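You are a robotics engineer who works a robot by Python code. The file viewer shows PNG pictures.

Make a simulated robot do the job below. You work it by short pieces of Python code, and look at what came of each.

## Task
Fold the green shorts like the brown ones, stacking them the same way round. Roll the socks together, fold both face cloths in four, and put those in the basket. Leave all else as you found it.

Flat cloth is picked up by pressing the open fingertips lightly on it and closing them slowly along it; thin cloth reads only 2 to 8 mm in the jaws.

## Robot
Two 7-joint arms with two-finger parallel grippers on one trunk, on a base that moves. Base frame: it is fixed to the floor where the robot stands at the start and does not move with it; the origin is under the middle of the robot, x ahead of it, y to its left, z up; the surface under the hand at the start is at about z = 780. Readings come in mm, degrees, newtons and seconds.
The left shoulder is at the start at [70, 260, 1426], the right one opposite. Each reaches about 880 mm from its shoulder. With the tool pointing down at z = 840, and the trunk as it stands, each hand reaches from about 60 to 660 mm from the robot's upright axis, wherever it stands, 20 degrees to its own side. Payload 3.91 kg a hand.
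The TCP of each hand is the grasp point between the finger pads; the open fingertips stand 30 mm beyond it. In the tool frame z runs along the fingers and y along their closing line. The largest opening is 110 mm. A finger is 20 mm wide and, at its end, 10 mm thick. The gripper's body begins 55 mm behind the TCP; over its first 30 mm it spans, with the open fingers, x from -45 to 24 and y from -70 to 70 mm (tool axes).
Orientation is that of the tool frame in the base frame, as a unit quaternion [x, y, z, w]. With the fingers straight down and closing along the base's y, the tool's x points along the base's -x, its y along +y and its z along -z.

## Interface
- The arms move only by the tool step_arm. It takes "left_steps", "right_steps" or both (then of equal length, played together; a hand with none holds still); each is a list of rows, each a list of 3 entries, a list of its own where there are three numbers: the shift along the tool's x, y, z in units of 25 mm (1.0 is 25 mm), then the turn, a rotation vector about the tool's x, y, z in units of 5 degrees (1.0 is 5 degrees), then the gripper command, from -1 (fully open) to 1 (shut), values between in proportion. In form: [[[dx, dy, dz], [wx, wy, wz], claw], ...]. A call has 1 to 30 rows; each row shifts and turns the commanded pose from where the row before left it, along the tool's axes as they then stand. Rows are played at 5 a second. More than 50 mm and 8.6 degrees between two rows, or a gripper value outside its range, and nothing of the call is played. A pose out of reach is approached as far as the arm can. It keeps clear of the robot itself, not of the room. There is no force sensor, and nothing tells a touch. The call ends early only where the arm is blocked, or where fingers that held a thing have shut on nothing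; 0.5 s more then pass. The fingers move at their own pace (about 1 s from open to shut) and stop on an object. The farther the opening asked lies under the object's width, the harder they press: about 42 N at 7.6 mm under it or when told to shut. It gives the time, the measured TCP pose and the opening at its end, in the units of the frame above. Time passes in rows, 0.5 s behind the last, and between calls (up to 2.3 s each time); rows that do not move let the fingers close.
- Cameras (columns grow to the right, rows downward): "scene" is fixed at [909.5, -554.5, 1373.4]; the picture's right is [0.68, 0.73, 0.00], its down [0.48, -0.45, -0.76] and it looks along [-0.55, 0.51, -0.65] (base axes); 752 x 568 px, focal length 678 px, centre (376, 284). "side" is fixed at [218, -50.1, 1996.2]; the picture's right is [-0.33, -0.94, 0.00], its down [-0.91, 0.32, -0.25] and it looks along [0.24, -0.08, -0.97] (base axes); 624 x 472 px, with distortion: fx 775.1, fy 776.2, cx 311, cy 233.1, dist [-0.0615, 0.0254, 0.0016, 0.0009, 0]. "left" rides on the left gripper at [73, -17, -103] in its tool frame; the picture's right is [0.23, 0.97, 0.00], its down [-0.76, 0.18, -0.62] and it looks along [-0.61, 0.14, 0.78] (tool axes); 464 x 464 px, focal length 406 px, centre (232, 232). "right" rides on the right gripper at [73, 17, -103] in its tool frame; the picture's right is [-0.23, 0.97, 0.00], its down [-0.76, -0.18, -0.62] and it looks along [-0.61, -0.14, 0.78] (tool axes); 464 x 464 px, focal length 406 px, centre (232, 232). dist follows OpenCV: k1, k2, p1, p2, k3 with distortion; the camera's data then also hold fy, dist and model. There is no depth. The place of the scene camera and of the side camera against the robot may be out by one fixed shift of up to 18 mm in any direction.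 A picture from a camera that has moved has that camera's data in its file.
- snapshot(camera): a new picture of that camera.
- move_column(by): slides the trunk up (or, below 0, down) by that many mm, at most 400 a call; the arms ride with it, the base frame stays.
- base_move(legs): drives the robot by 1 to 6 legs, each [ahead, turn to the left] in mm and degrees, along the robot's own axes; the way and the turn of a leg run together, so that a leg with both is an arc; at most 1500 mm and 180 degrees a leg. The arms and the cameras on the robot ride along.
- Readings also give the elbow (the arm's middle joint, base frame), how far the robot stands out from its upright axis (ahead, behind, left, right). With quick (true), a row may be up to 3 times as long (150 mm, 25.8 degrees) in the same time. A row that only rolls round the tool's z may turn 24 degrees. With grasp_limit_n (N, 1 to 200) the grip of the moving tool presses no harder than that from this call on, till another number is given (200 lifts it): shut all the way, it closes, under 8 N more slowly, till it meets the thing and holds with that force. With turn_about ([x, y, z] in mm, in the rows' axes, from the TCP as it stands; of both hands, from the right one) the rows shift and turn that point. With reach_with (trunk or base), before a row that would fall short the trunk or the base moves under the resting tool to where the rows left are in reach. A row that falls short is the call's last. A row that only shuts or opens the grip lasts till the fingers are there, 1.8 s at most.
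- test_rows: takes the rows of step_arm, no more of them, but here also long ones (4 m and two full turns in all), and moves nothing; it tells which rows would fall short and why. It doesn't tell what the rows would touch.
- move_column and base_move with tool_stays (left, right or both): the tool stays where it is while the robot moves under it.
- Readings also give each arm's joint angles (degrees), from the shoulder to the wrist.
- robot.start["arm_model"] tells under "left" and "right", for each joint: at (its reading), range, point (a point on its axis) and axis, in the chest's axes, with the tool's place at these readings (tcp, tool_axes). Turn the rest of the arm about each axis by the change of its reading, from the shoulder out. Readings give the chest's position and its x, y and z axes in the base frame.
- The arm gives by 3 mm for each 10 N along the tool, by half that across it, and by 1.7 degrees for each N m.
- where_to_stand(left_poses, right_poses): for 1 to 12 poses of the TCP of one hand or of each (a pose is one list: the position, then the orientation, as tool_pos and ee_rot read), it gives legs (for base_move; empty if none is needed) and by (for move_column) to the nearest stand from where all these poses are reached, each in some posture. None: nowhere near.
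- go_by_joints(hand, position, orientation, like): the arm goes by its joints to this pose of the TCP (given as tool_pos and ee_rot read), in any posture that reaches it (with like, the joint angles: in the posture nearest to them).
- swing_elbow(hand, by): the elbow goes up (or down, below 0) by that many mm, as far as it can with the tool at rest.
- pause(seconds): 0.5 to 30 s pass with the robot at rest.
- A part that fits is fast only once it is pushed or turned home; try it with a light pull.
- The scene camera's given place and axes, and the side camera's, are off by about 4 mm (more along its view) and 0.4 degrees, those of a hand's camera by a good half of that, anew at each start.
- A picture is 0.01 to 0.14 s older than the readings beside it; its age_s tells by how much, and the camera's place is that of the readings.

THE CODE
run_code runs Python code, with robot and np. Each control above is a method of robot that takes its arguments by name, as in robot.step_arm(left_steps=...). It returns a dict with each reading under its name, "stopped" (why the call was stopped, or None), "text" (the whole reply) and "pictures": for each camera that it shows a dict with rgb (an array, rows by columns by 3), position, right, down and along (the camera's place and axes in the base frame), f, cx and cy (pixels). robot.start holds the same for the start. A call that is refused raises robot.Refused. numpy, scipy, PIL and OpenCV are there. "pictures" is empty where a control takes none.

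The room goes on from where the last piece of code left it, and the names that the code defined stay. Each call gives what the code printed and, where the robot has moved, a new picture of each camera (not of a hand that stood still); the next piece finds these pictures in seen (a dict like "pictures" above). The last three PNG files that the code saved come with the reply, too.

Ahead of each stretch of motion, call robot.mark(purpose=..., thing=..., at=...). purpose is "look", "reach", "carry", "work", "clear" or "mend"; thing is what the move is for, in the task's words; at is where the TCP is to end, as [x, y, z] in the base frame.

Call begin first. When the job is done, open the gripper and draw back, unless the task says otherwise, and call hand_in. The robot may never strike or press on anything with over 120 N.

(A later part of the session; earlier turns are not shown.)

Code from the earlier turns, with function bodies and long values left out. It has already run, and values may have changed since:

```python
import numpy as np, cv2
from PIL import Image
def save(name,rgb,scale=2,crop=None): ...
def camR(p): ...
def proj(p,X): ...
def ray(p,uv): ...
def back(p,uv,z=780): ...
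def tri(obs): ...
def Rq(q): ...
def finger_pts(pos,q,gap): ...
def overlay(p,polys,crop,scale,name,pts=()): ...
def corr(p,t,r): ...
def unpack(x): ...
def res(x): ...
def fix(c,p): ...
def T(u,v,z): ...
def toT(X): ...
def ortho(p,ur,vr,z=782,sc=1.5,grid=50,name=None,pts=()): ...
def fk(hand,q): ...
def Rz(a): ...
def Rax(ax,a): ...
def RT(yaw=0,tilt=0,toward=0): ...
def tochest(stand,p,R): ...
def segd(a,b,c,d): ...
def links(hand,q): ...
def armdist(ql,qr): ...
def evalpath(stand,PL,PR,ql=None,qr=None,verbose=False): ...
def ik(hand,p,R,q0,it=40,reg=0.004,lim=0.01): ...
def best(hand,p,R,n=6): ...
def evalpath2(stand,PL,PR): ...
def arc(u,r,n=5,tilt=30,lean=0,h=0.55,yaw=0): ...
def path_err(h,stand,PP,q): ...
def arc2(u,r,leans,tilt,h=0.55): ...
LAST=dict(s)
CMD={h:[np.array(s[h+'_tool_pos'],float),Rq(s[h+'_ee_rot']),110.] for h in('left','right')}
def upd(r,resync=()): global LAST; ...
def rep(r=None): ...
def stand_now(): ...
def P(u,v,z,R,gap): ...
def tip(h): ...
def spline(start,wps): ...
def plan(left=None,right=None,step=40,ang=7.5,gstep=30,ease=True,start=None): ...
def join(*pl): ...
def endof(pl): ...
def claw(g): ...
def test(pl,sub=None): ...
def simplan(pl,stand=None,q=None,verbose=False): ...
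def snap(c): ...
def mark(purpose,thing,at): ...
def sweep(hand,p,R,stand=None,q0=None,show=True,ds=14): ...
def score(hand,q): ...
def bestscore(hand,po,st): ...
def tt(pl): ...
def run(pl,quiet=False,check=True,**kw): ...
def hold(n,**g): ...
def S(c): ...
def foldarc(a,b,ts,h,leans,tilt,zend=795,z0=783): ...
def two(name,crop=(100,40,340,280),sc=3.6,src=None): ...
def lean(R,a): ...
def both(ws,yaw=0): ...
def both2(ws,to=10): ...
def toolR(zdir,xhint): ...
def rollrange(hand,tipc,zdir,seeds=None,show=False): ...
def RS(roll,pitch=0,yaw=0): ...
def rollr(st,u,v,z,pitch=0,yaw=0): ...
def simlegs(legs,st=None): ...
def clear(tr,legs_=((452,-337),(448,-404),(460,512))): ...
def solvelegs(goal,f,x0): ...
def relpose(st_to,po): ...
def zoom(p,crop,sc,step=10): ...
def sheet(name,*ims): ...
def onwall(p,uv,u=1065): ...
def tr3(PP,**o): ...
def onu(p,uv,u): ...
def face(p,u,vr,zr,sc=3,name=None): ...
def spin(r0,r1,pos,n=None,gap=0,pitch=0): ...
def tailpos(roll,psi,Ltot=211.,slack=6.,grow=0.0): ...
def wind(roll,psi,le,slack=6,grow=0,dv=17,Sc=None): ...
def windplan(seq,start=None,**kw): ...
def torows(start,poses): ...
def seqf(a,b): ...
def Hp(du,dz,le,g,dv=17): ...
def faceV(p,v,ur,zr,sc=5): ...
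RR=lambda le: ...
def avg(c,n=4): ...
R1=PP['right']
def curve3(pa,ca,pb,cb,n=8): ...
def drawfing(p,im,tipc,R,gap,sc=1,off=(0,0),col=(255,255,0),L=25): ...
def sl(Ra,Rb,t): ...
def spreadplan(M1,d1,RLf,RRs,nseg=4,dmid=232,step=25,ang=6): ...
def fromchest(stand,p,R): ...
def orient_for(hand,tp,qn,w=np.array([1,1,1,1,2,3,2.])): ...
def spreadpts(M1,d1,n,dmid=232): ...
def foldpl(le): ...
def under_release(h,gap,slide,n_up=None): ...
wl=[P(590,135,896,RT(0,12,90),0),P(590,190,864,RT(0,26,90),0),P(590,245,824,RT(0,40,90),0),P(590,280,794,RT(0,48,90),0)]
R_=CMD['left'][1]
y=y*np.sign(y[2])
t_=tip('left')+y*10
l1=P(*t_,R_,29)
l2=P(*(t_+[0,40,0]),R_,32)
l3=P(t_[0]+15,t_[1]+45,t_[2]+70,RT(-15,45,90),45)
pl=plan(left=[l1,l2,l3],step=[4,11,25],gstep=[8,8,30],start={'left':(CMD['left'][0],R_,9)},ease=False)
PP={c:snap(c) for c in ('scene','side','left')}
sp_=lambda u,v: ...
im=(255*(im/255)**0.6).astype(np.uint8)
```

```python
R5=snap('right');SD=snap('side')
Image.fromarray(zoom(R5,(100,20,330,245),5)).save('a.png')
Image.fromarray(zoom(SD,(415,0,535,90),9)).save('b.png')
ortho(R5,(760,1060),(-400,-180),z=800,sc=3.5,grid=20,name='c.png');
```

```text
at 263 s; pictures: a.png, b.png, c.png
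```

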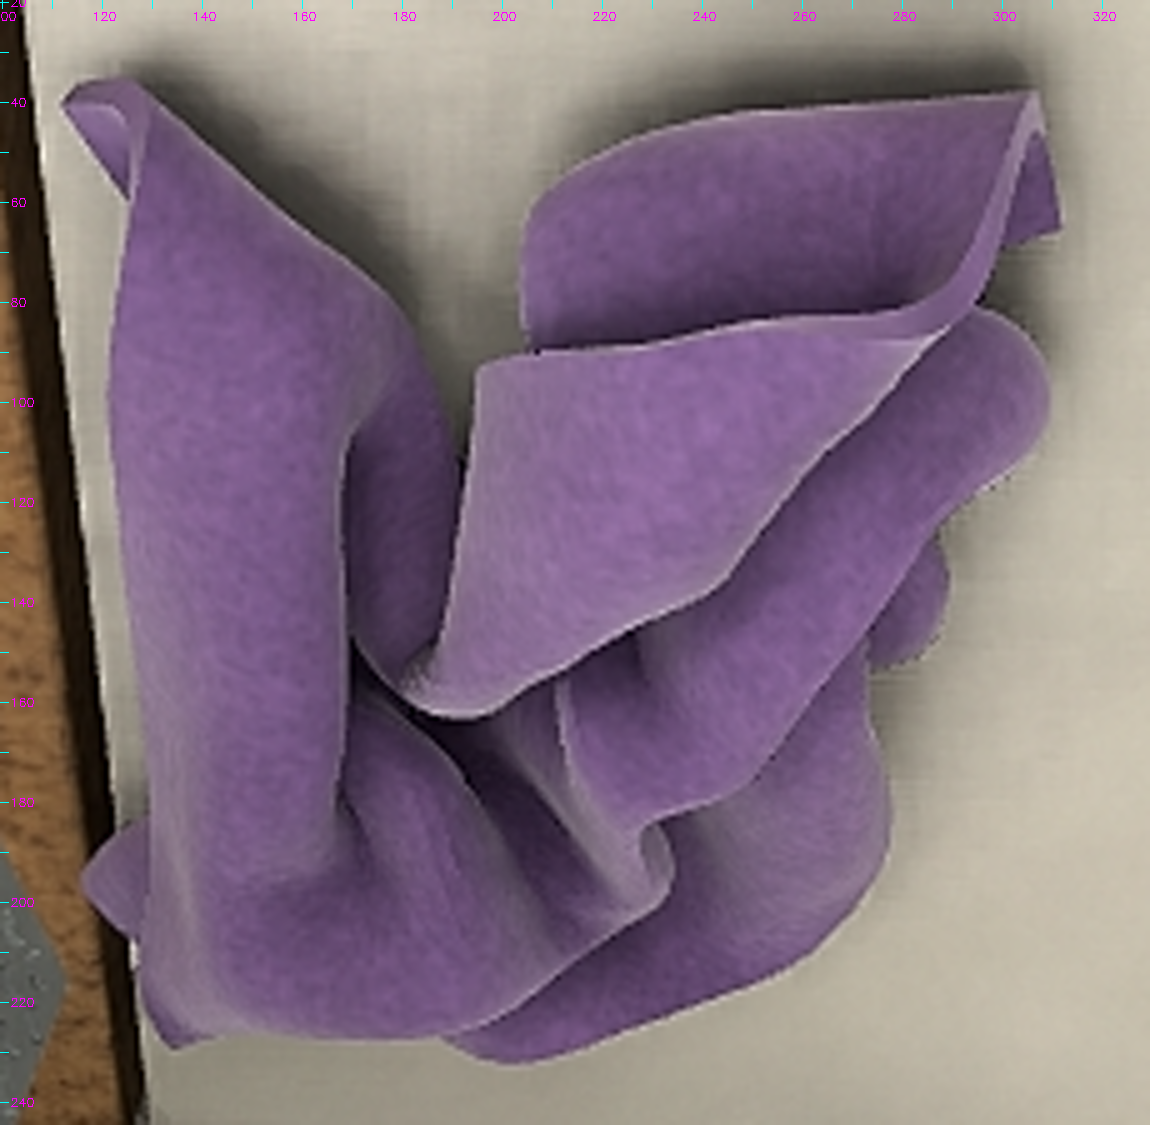

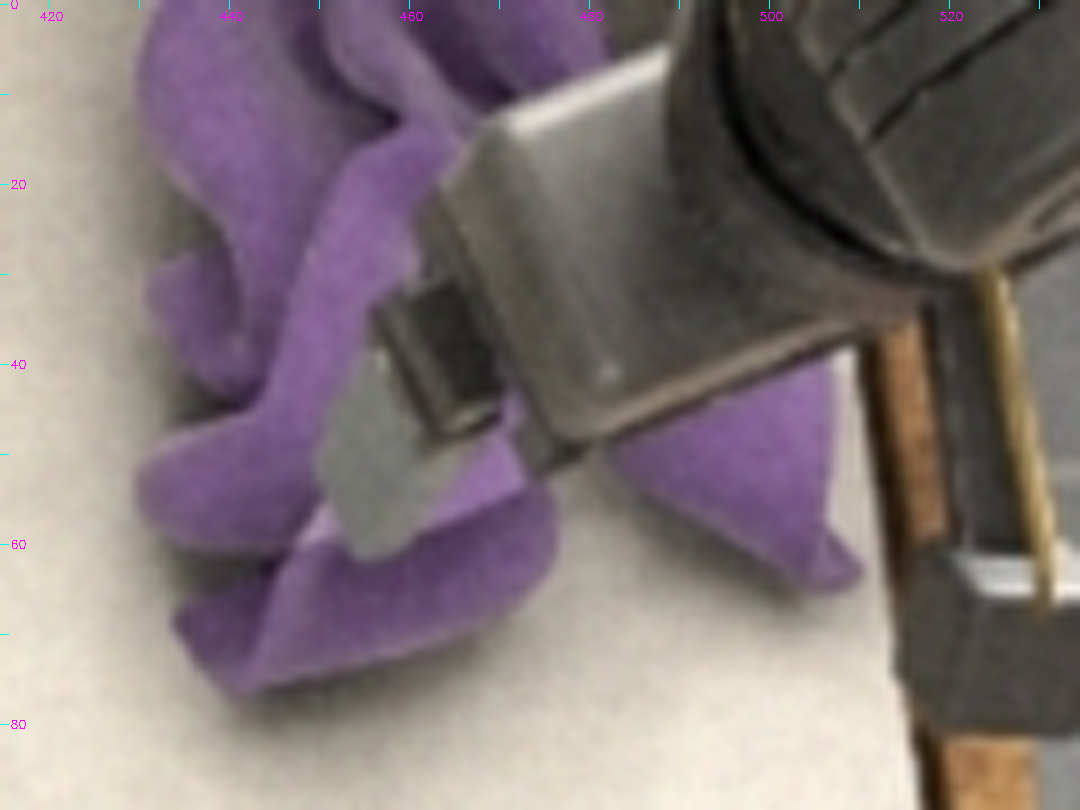

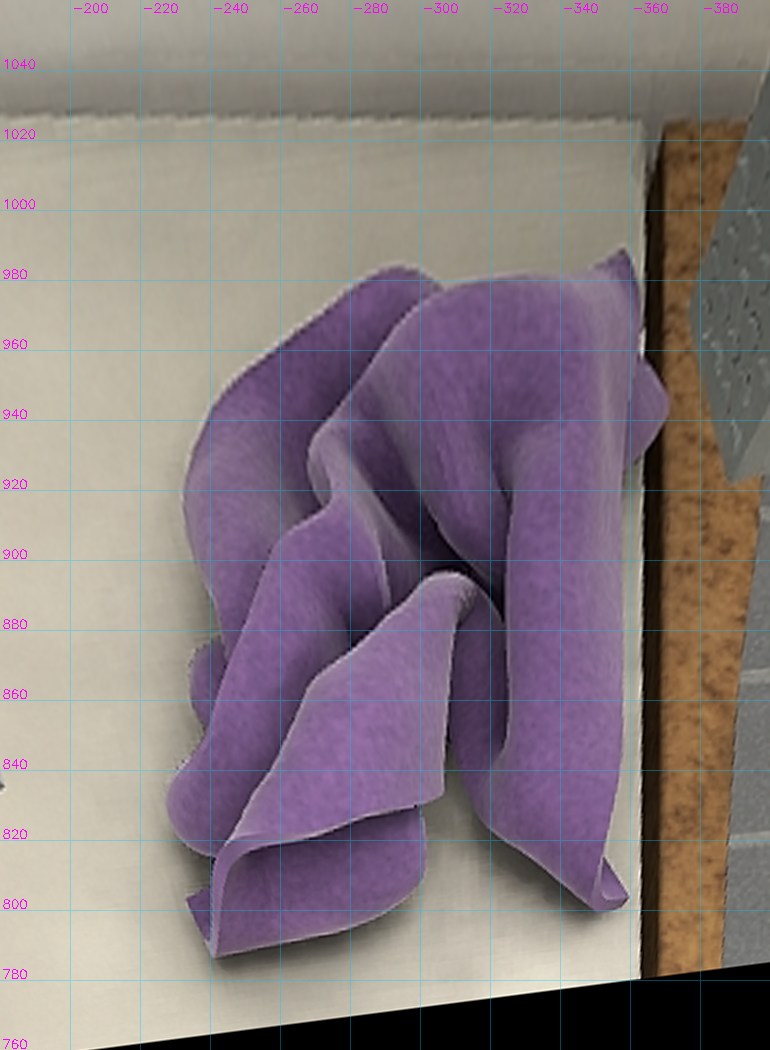

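```python
Q={'a':R5,'b':R1,'s':SD}
print('P1 tip',tr3(Q,a=(112,40),b=(76,73),s=(510,63)))
print('P1 bend',tr3(Q,a=(126,36),b=(82,78),s=(505,65)))
print('P2',tr3(Q,a=(311,65),s=(434,68)),toT(back(R5,np.array([311.,65]),782)).round())
print('P2 loop',tr3(Q,a=(306,38),s=(442,76)))
print('fold',tr3(Q,a=(196,93),b=(76,146)))
sheet('a.png',zoom(R1,(0,55,135,235),6),zoom(R5,(100,25,190,115),8))
```

```text
P1 tip (array([ 812., -362.,  784.]), [2.1, 0.9, 1.1])
P1 bend (array([ 812., -355.,  779.]), [1.6, 4.7, 1.5])
P2 (array([ 811., -229.,  783.]), [1.6, 0.7]) [ 812. -229.  782.]
P2 loop (array([ 790., -239.,  792.]), [0.5, 0.2])
fold (array([ 838., -307.,  795.]), [2.0, 1.9])
at 263 s; pictures: a.png
```

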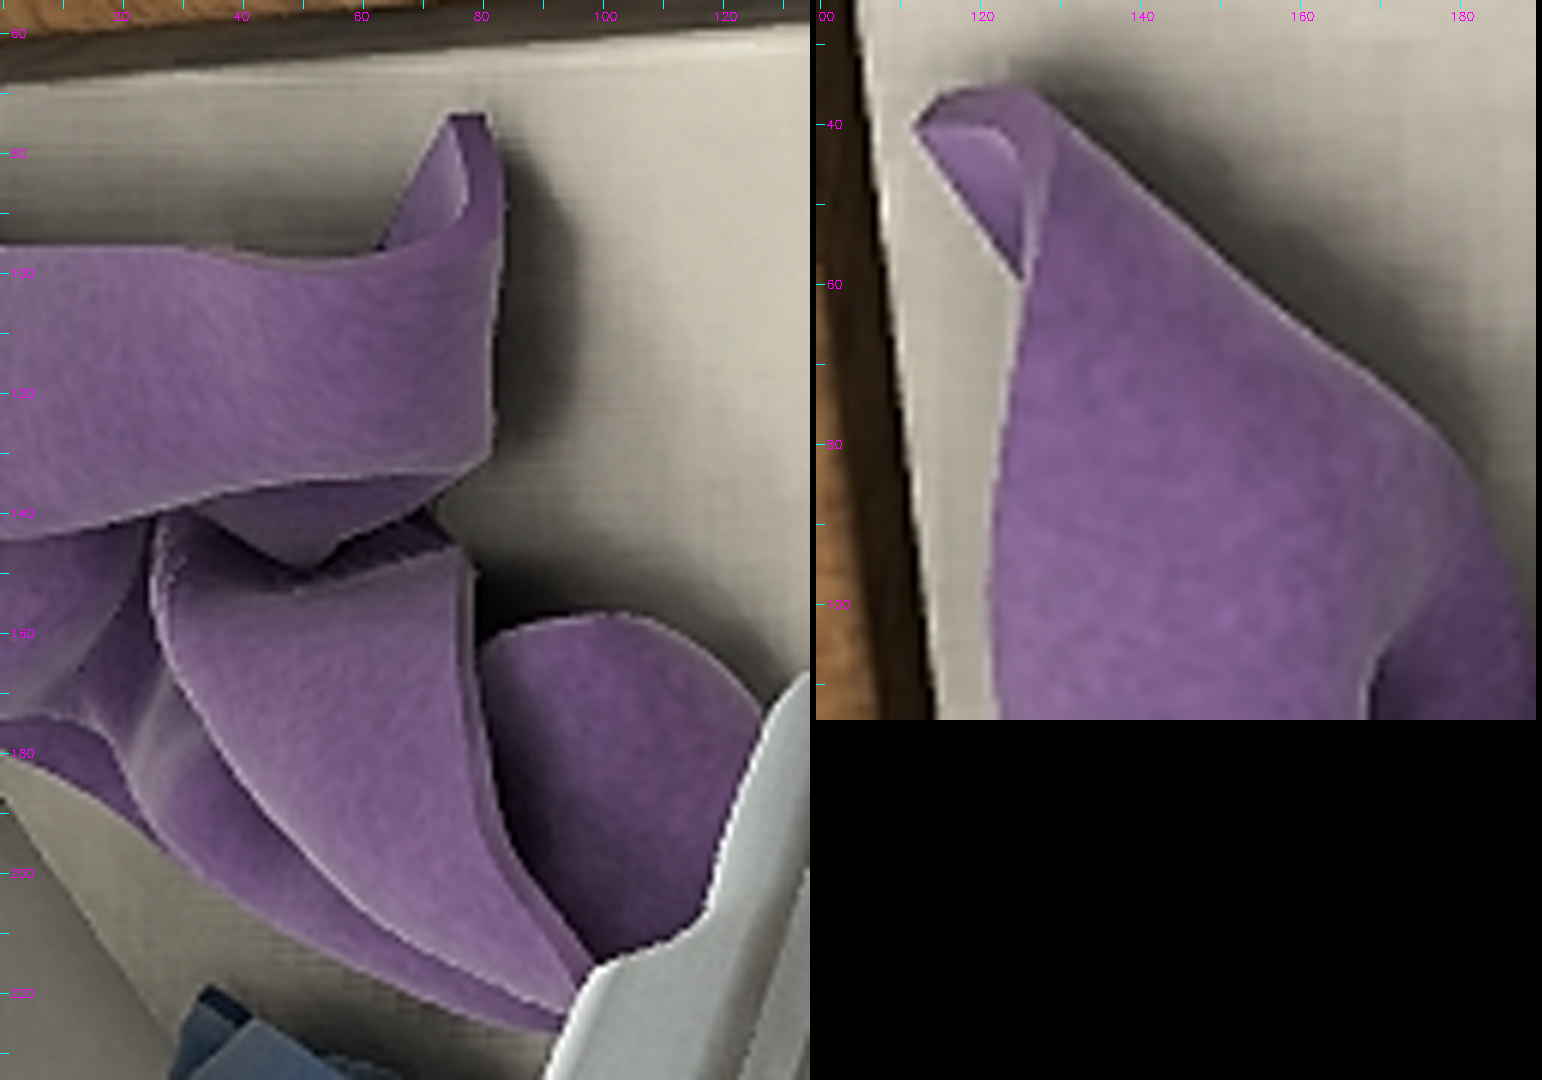

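```python
print(curve3(R5,[(113,40),(120,37),(126,42),(126,55),(124,70),(122,90),(122,110),(125,135)],R1,[(76,73),(80,82),(79,92),(70,97),(55,98),(30,96),(0,95)],12))
for tw,le in ((-90,48),(-100,48),(-110,48),(-118,48)):
    for dz in (0,-80,-140):
        po=P(830,-338,797,RT(tw+90,le,tw),0);s2=list(stand_now());s2[3]+=dz
        q,e,a,_=ik('right',*tochest(s2,*po[:2]),LAST['right_joint angles']);print(tw,dz,round(e,1),q.round())
```

```text
[[ 811.4 -362.8  784.5    0.1]
 [ 807.3 -355.9  788.9    0.1]
 [ 816.5 -355.5  780.8    0.1]
 [ 812.8 -351.7  800.2    0.2]
 [ 818.2 -352.5  802.6    0. ]
 [ 824.3 -353.4  804.3    0. ]
 [ 830.8 -354.4  805.5    0.1]
 [ 838.  -355.1  805.7    0.5]
 [ 845.5 -355.8  806.4    0.1]
 [ 853.6 -356.   806.3    0. ]
 [ 862.3 -356.1  805.9    0.2]
 [ 871.5 -356.1  805.4    0.4]]
-90 0 60.5 [  53.   14. -124.   10.   -0.   62.  141.]
-90 -80 25.1 [  58.   15. -126.   11.   -0.   69.  145.]
-90 -140 2.4 [  63.   16. -127.   12.   -3.   74.  146.]
-100 0 45.3 [  51.   14. -119.   10.   -0.   57.  145.]
-100 -80 8.5 [  57.   16. -121.   11.   -1.   65.  148.]
-100 -140 0.1 [  65.   22. -102.   25.  -40.   54.  117.]
-110 0 29.7 [  50.   14. -113.   11.   -0.   52.  148.]
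-110 -80 0.2 [ 57.  20. -98.  22. -29.  48. 125.]
-110 -140 0.0 [ 56.  26. -62.  32. -60.  23. 101.]
-118 0 17.1 [  48.   14. -109.   11.   -1.   48.  150.]
-118 -80 0.1 [ 51.  23. -62.  26. -49.  24. 104.]
-118 -140 0.0 [ 45.  28. -38.  45. -62.   3. 103.]
at 263 s; pictures: none, as the robot has not moved
```

```python
RP=RT(-18,48,-108)
gP=np.array([832,-337,805.]);dirP=np.array([np.cos(np.radians(72)),np.sin(np.radians(72)),0])
mark('reach','purple face cloth',P(*gP,RP,0)[0])
r=robot.move_column(by=-130,tool_stays='both');upd(r,['left','right']);rep()
pre=gP-45*dirP+[0,0,6]
wr=[P(800,-370,880,RT(0,32,-120),60),P(*pre,RP,25)]
wl=[P(660,220,925,RS(235,32,2),48),P(695,120,945,RS(182,19,3),48)]
pl=plan(left=wl,right=wr,step=[28,20]);print(len(pl['left']),tt(pl),simplan(pl)[:2])
run(pl)
R6=snap('right');im=zoom(R6,(20,20,380,300),3.2);drawfing(R6,im,gP,RP,25,3.2,(20,20));Image.fromarray(im).save('a.png')
```

```text
left tip(u,v,z) [605.7 318.9 872. ] err [0. 0. 0.] angerr 0.0 gap 44.9 q [ 63.  74. -98.  91. -41.  35.  96.] elbow [ 400.  534. 1234.]
right tip(u,v,z) [ 776.4 -285.   935.3] err [0. 0. 0.] angerr 0.0 gap 99.6 q [ 79.  25. -84.  88. -83. -21. 128.] elbow [ 592. -485. 1231.]
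t 265.1 stand [188. -71.] -2.4 chest z 1297.5 stopped None
14 every row is in reach (0, 520)
left tip(u,v,z) [694.7 120.  943.4] err [-0.2 -0.  -1.5] angerr 0.4 gap 47.8 q [ 61.  59. -94.  93. -15.  40.  49.] elbow [ 477.  482. 1185.]
right tip(u,v,z) [ 816.9 -380.3  810.6] err [-1.2 -0.5 -0.4] angerr 0.1 gap 24.0 q [ 60.  33. -82.  39. -49.  37. 112.] elbow [ 534. -529. 1133.]
t 268.9 stand [188. -71.] -2.4 chest z 1295.0 stopped None
at 269 s; pictures: scene, right, left, side, a.png
```

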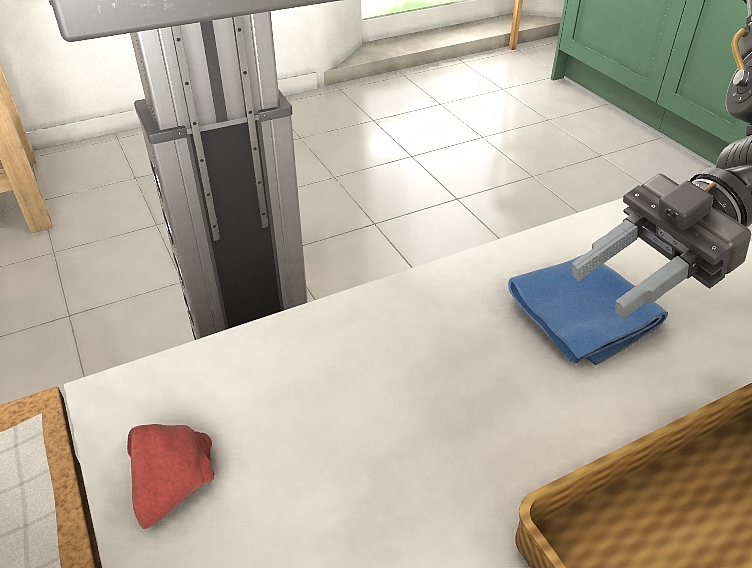

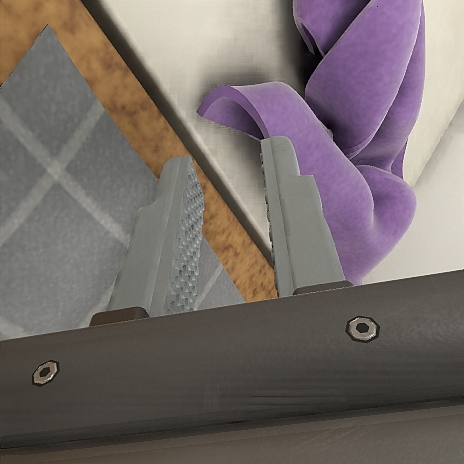

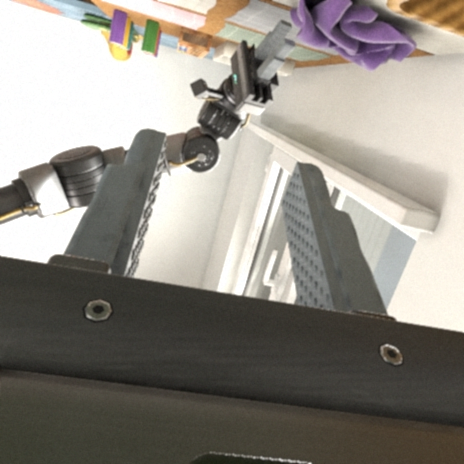

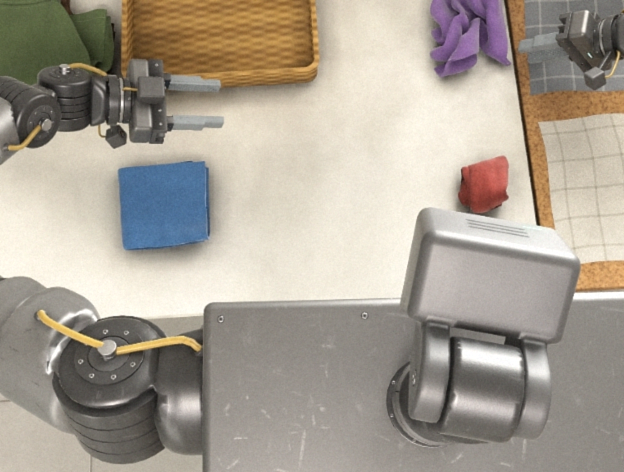

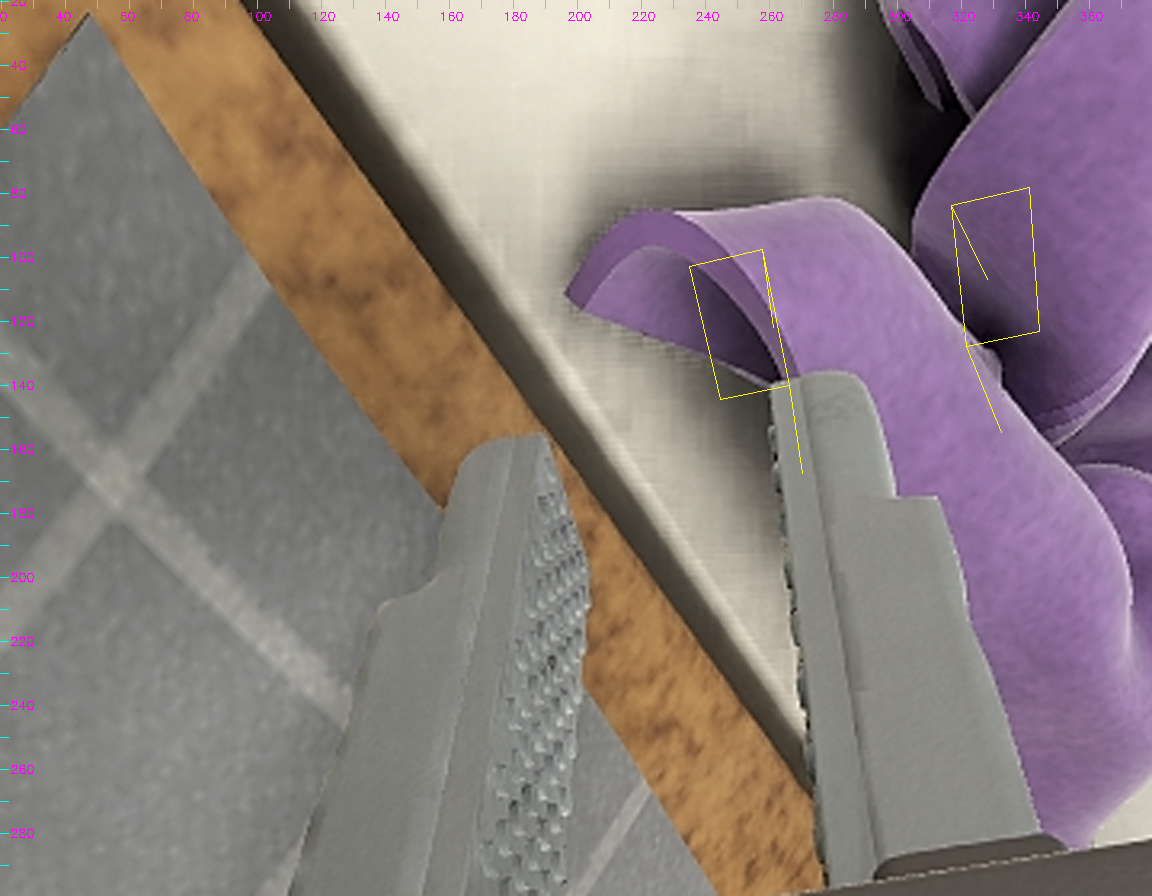

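```python
print(curve3(R6,[(199,114),(208,99),(220,91),(233,92),(247,103),(260,120),(268,137)],R5,[(113,40),(119,37),(125,39),(127,48),(126,58),(124,72),(122,92),(122,115)],9))
print(curve3(R6,[(202,116),(230,127),(260,139)],R5,[(112,41),(118,50),(125,60)],3))
RPt=np.stack([toT(RP[:,i]) for i in range(3)],1);print(RPt.round(2))
```

```text
[[ 812.1 -362.2  781.4    0. ]
 [ 812.1 -355.8  780.2    0.3]
 [ 805.4 -357.   791.1    0.2]
 [ 802.7 -357.5  799.7    0. ]
 [ 810.7 -351.5  796.8    0.6]
 [ 814.3 -351.7  800.2    0.3]
 [ 818.6 -352.4  802.6    0.4]
 [ 823.8 -353.1  804.3    0.4]
 [ 829.2 -354.   805.2    0.3]]
[[ 811.8 -363.4  784.7    0.8]
 [ 823.8 -355.8  787.4    4.2]
 [ 822.1 -355.2  800.7   26.3]]
[[-0.95  0.21  0.23]
 [ 0.31  0.64  0.71]
 [ 0.    0.74 -0.67]]
at 269 s; pictures: none, as the robot has not moved
```

```python
yP=RPt[:,1];low=np.array([832,-341,795.])
c1=low+16*yP;c0=c1-32*dirP;c2=low+6*yP
pl=join(plan(right=[P(*c0,RP,32),P(*c1,RP,32),P(*c2,RP,0)],step=[10,8,6],gstep=9,ease=False),{'right':[P(*c2,RP,0)]})
mark('reach','purple face cloth',P(*c2,RP,0)[0]);run(pl)
R7=snap('right');Image.fromarray(zoom(R7,(100,20,380,300),3.5)).save('a.png')
```

```text
left tip(u,v,z) [694.7 120.  943.3] err [-0.2 -0.  -1.6] angerr 0.4 gap 47.8 q [ 61.  59. -94.  93. -15.  40.  49.] elbow [ 477.  482. 1185.]
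right tip(u,v,z) [ 831.9 -337.9  798.4] err [-1.3 -0.6 -0.9] angerr 0.5 gap 2.9 q [ 60.  27. -82.  34. -47.  36. 114.] elbow [ 549. -495. 1124.]
t 271.2 stand [188. -71.] -2.4 chest z 1295.0 stopped None
at 271 s; pictures: scene, right, side, a.png
```

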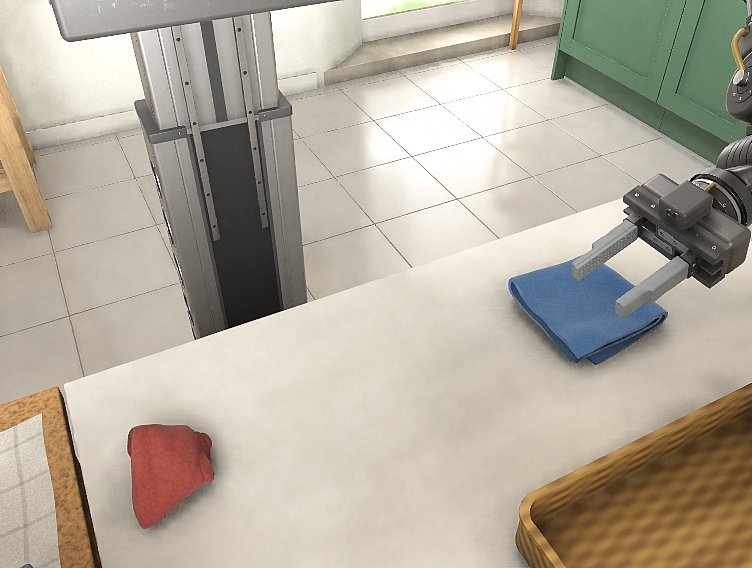

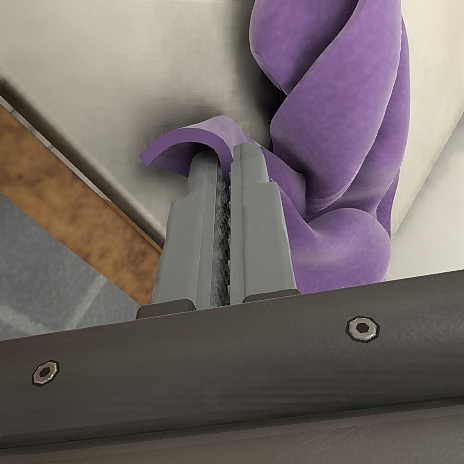

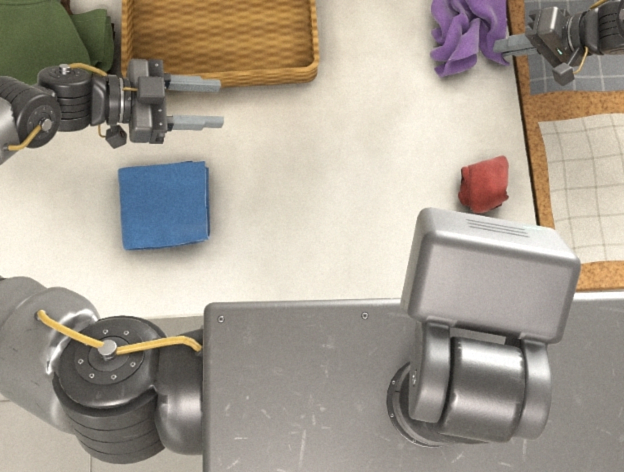

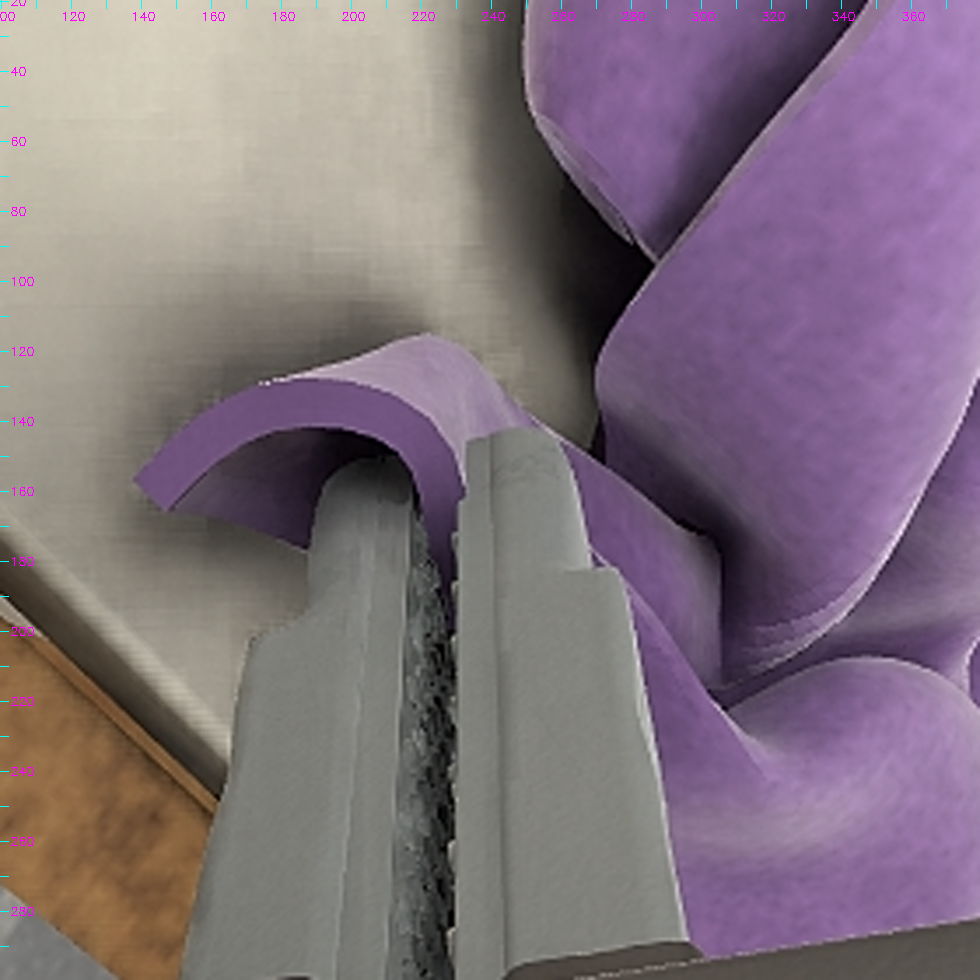

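```python
Rh=RT(160,55,-110)
mark('carry','purple face cloth',P(700,-135,1135,Rh,0)[0])
r=robot.move_column(by=130,tool_stays='left');upd(r,['left','right']);rep()
wr=[P(820,-305,1040,RT(35,52,-110),0),P(770,-230,1150,RT(95,56,-110),0),P(712,-150,1165,RT(148,56,-110),0),P(700,-135,1135,Rh,0)]
pl=plan(right=wr,step=[28,28,20,8],ang=[8,8,6,3]);sp=simplan(pl);print(len(pl['right']),tt(pl),sp[:2],sp[2]['right'].round())
run(pl)
```

```text
left tip(u,v,z) [694.1 119.8 943. ] err [0. 0. 0.] angerr 0.0 gap 47.8 q [ 50.  46. -98.  70.  -7.  49.  42.] elbow [ 494.  427. 1240.]
right tip(u,v,z) [ 832.3 -337.7  928.8] err [0. 0. 0.] angerr 0.0 gap 2.9 q [ 60.  28. -84.  36. -45.  36. 116.] elbow [ 549. -497. 1255.]
t 274.0 stand [188. -71.] -2.4 chest z 1425.1 stopped None
30 every row is in reach (0, 476) [ 67.  42. -82. 115. -34. -10. -16.]
left tip(u,v,z) [694.5 120.  943.8] err [0.4 0.2 0.8] angerr 0.1 gap 47.8 q [ 50.  46. -98.  70.  -8.  49.  42.] elbow [ 494.  428. 1241.]
right tip(u,v,z) [ 699.4 -135.8 1134.7] err [-0.5 -0.8 -0.3] angerr 0.2 gap 2.6 q [ 77.  42. -98. 115. -23.  -9. -13.] elbow [ 533. -578. 1353.]
t 280.9 stand [188. -71.] -2.4 chest z 1425.2 stopped None
at 281 s; pictures: scene, right, side
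```

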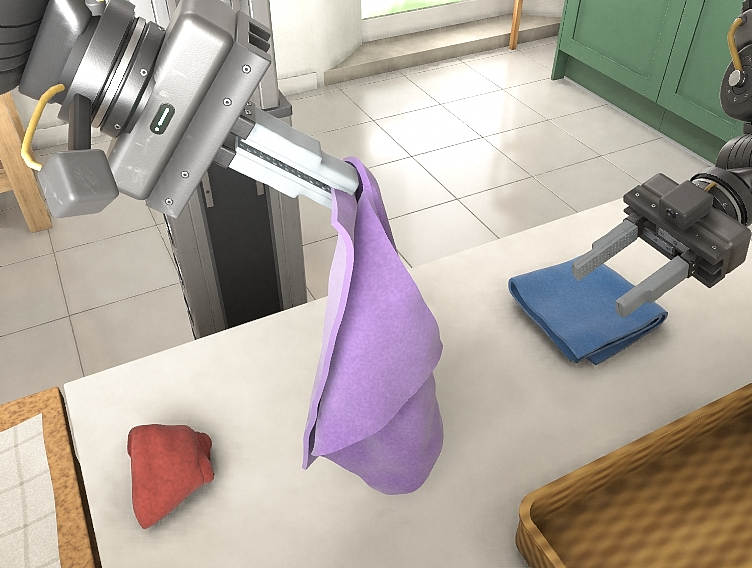

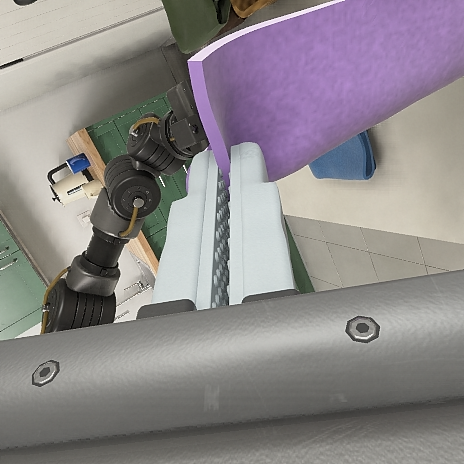

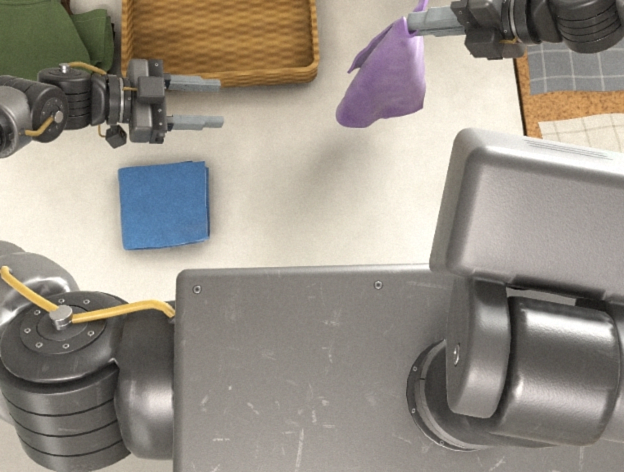

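```python
PP={c:snap(c) for c in ('scene','side','left','right')}
Image.fromarray(zoom(PP['scene'],(260,100,600,560),2.1,20)).save('a.png')
Image.fromarray(zoom(PP['left'],(80,0,380,300),3.4)).save('b.png')
Image.fromarray(zoom(PP['side'],(260,0,480,180),4)).save('c.png')
```

```text
at 283 s; pictures: a.png, b.png, c.png
```

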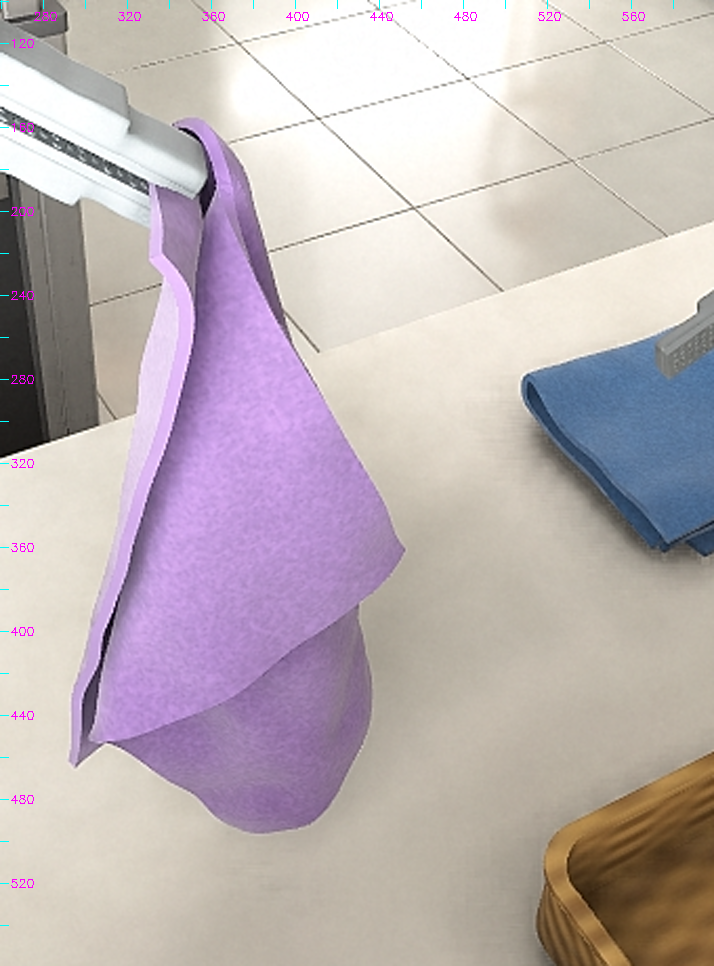

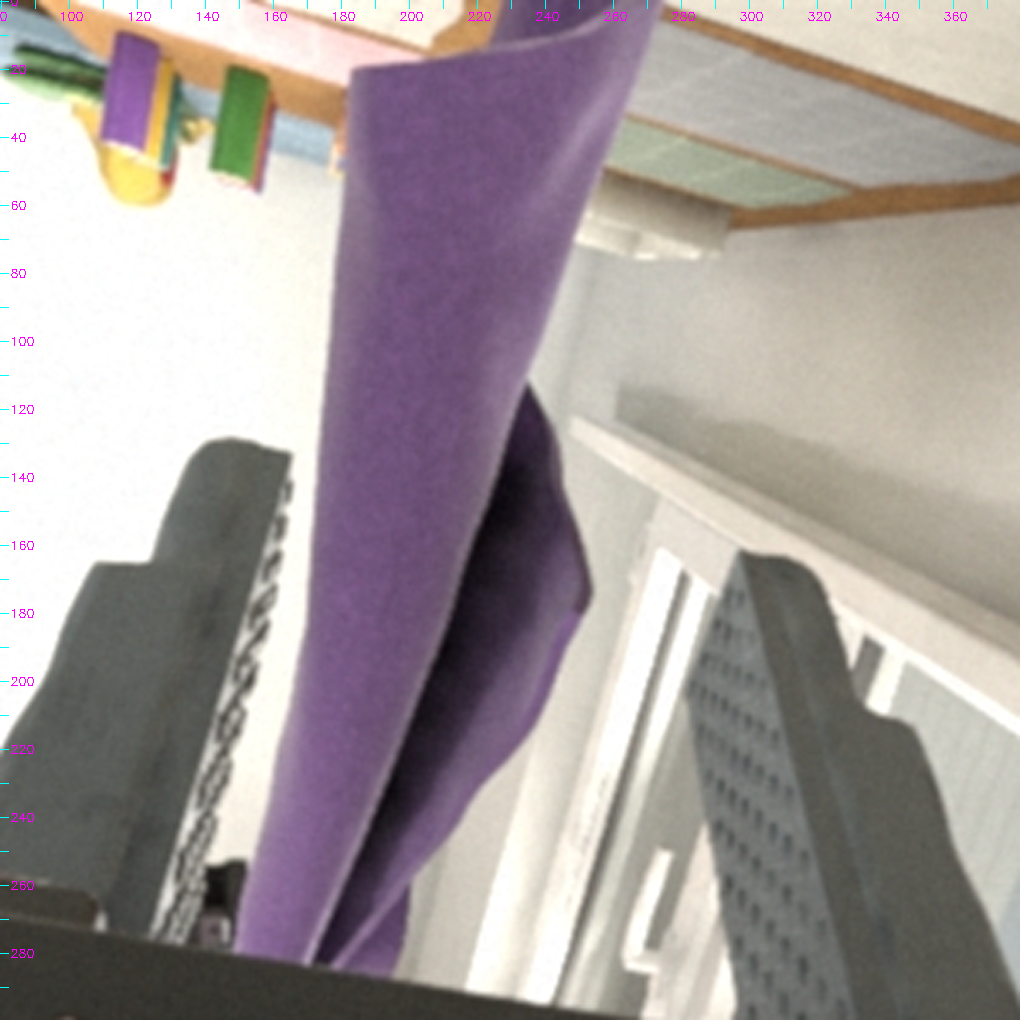

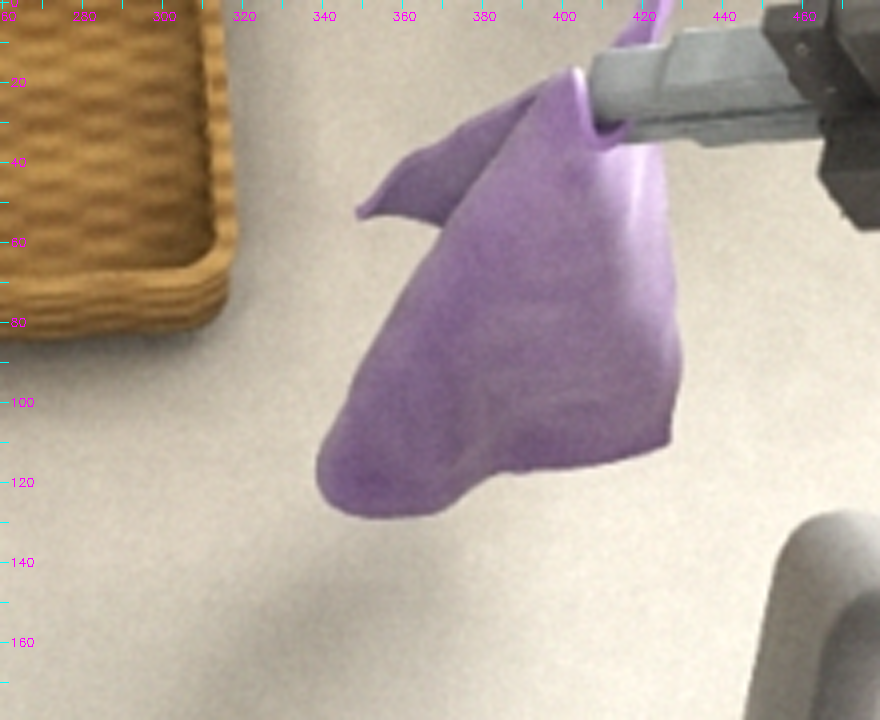

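```python
r=robot.pause(seconds=1.5);upd(r)
PP={c:snap(c) for c in ('scene','side','left')}
sheet('a.png',zoom(PP['scene'],(280,240,480,490),3,20),zoom(PP['side'],(320,0,440,140),5,20))
Image.fromarray(zoom(PP['left'],(140,60,300,290),4)).save('b.png')
```

```text
at 287 s; pictures: scene, side, a.png, b.png
```

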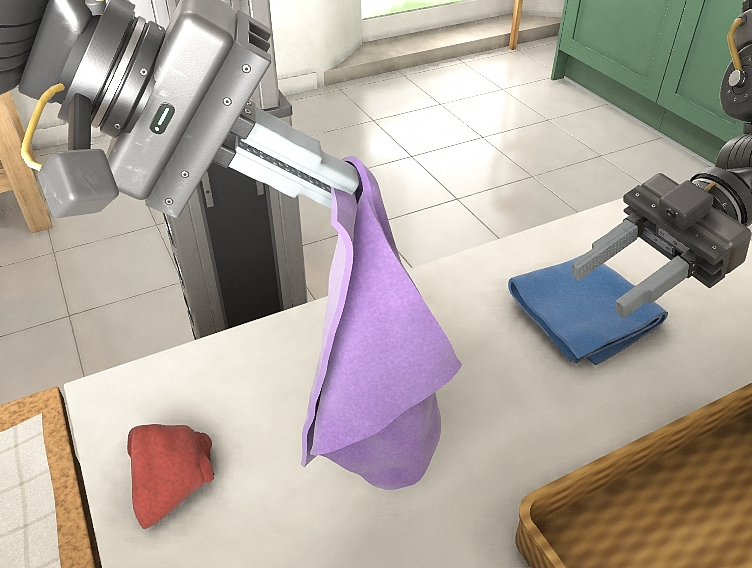

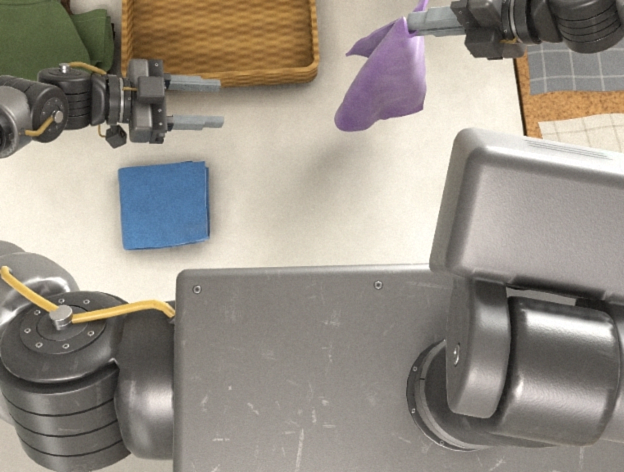

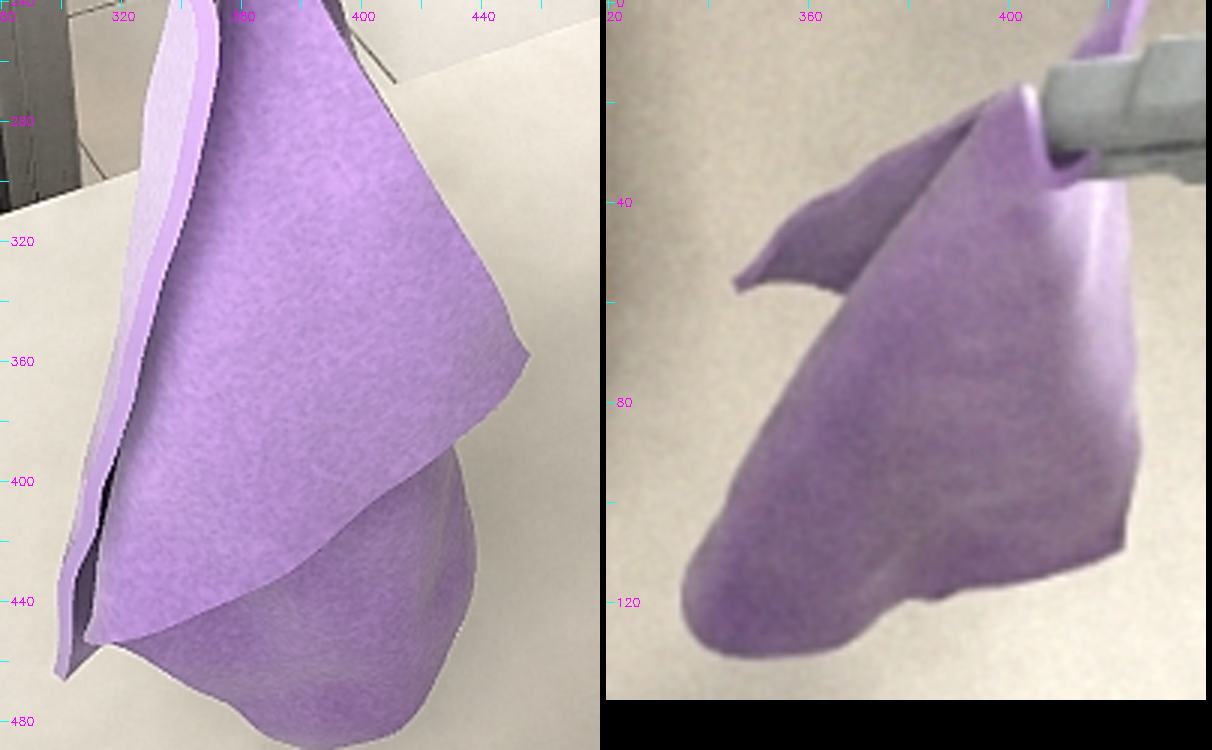

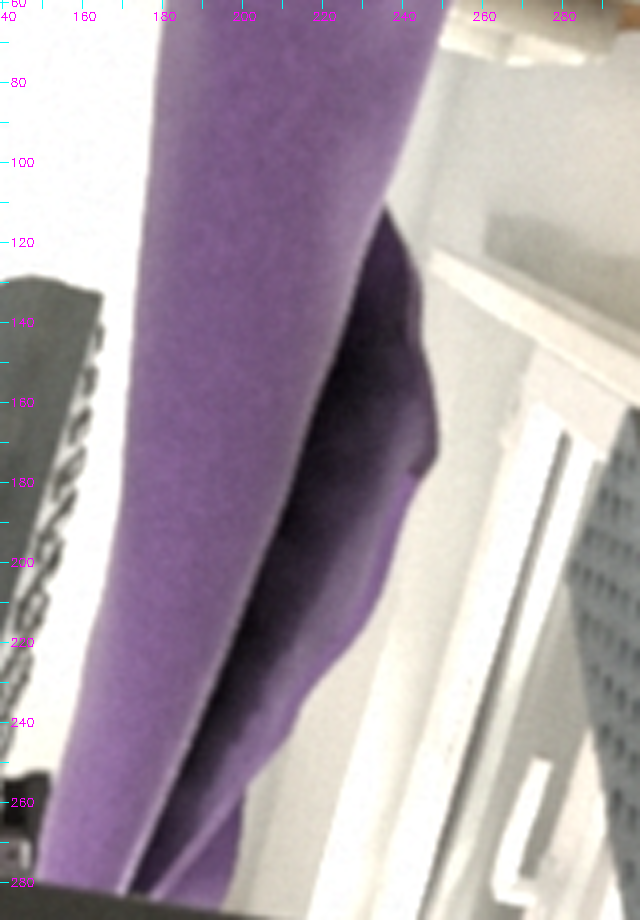

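```python
print('D',tr3(PP,scene=(456,358),side=(346,57),left=(245,179)))
print('hemA');print(curve3(PP['scene'],[(456,358),(450,350),(442,330),(425,300),(410,277),(395,255)],PP['left'],[(245,179),(239,195),(235,210),(222,228),(205,252),(180,282)],6))
print('hem3');print(curve3(PP['scene'],[(456,358),(445,376),(430,389),(405,405),(385,423)],PP['left'],[(245,179),(249,168),(245,145),(243,128),(236,110)],5))
print('bottom',tr3(PP,scene=(395,488),side=(360,125)))
print('E',tr3(PP,scene=(300,465),side=(423,109)))
```

```text
D (array([739., -66., 982.]), [2.6, 0.9, 3.1])
hemA
[[ 741.7  -70.2  988.6    0.1]
 [ 742.6  -83.  1018.2    0.5]
 [ 737.3  -90.  1037.2    0.6]
 [ 732.7  -98.3 1057.1    0.7]
 [ 728.4 -106.7 1074.3    0.8]
 [ 723.5 -114.6 1090.9    0. ]]
hem3
[[ 740.3  -67.9  983.8    4.5]
 [ 746.1  -84.   977.7    0.3]
 [ 743.7  -98.5  965.5    0. ]
 [ 742.9 -115.4  958.3    0. ]
 [ 740.8 -130.1  945.7    1.7]]
bottom (array([710., -97., 789.]), [3.3, 1.9])
E (array([ 698., -187.,  871.]), [0.7, 0.3])
at 287 s; pictures: none, as the robot has not moved
```

```python
RE=RS(180,26,0)
gE=np.array([741,-85,984.])
w1=P(*(gE-55*toT(RE[:,2])),RE,36);w2=P(*gE,RE,30)
pl=plan(left=[w1,w2],step=[28,14]);print(tt(pl),simplan(pl)[:2])
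mark('reach','purple face cloth',w2[0]);run(pl)
PP={c:snap(c) for c in ('scene','side','left')}
sheet('a.png',zoom(PP['scene'],(390,280,530,420),4.5,10),zoom(PP['side'],(300,10,400,110),6,10))
Image.fromarray(zoom(PP['left'],(110,40,380,300),3.5)).save('b.png')
```

```text
every row is in reach (0, 280)
left tip(u,v,z) [741.8 -84.8 985.3] err [0.8 0.2 1.2] angerr 0.3 gap 30.7 q [ 60.  27. -97.  74. -16.  27.  49.] elbow [ 577.  316. 1247.]
right tip(u,v,z) [ 699.1 -136.1 1135.7] err [-0.8 -1.1  0.7] angerr 0.2 gap 2.6 q [ 77.  42. -98. 115. -23.  -9. -13.] elbow [ 533. -579. 1354.]
t 290.0 stand [188. -71.] -2.4 chest z 1425.2 stopped None
at 290 s; pictures: scene, left, side, a.png, b.png
```

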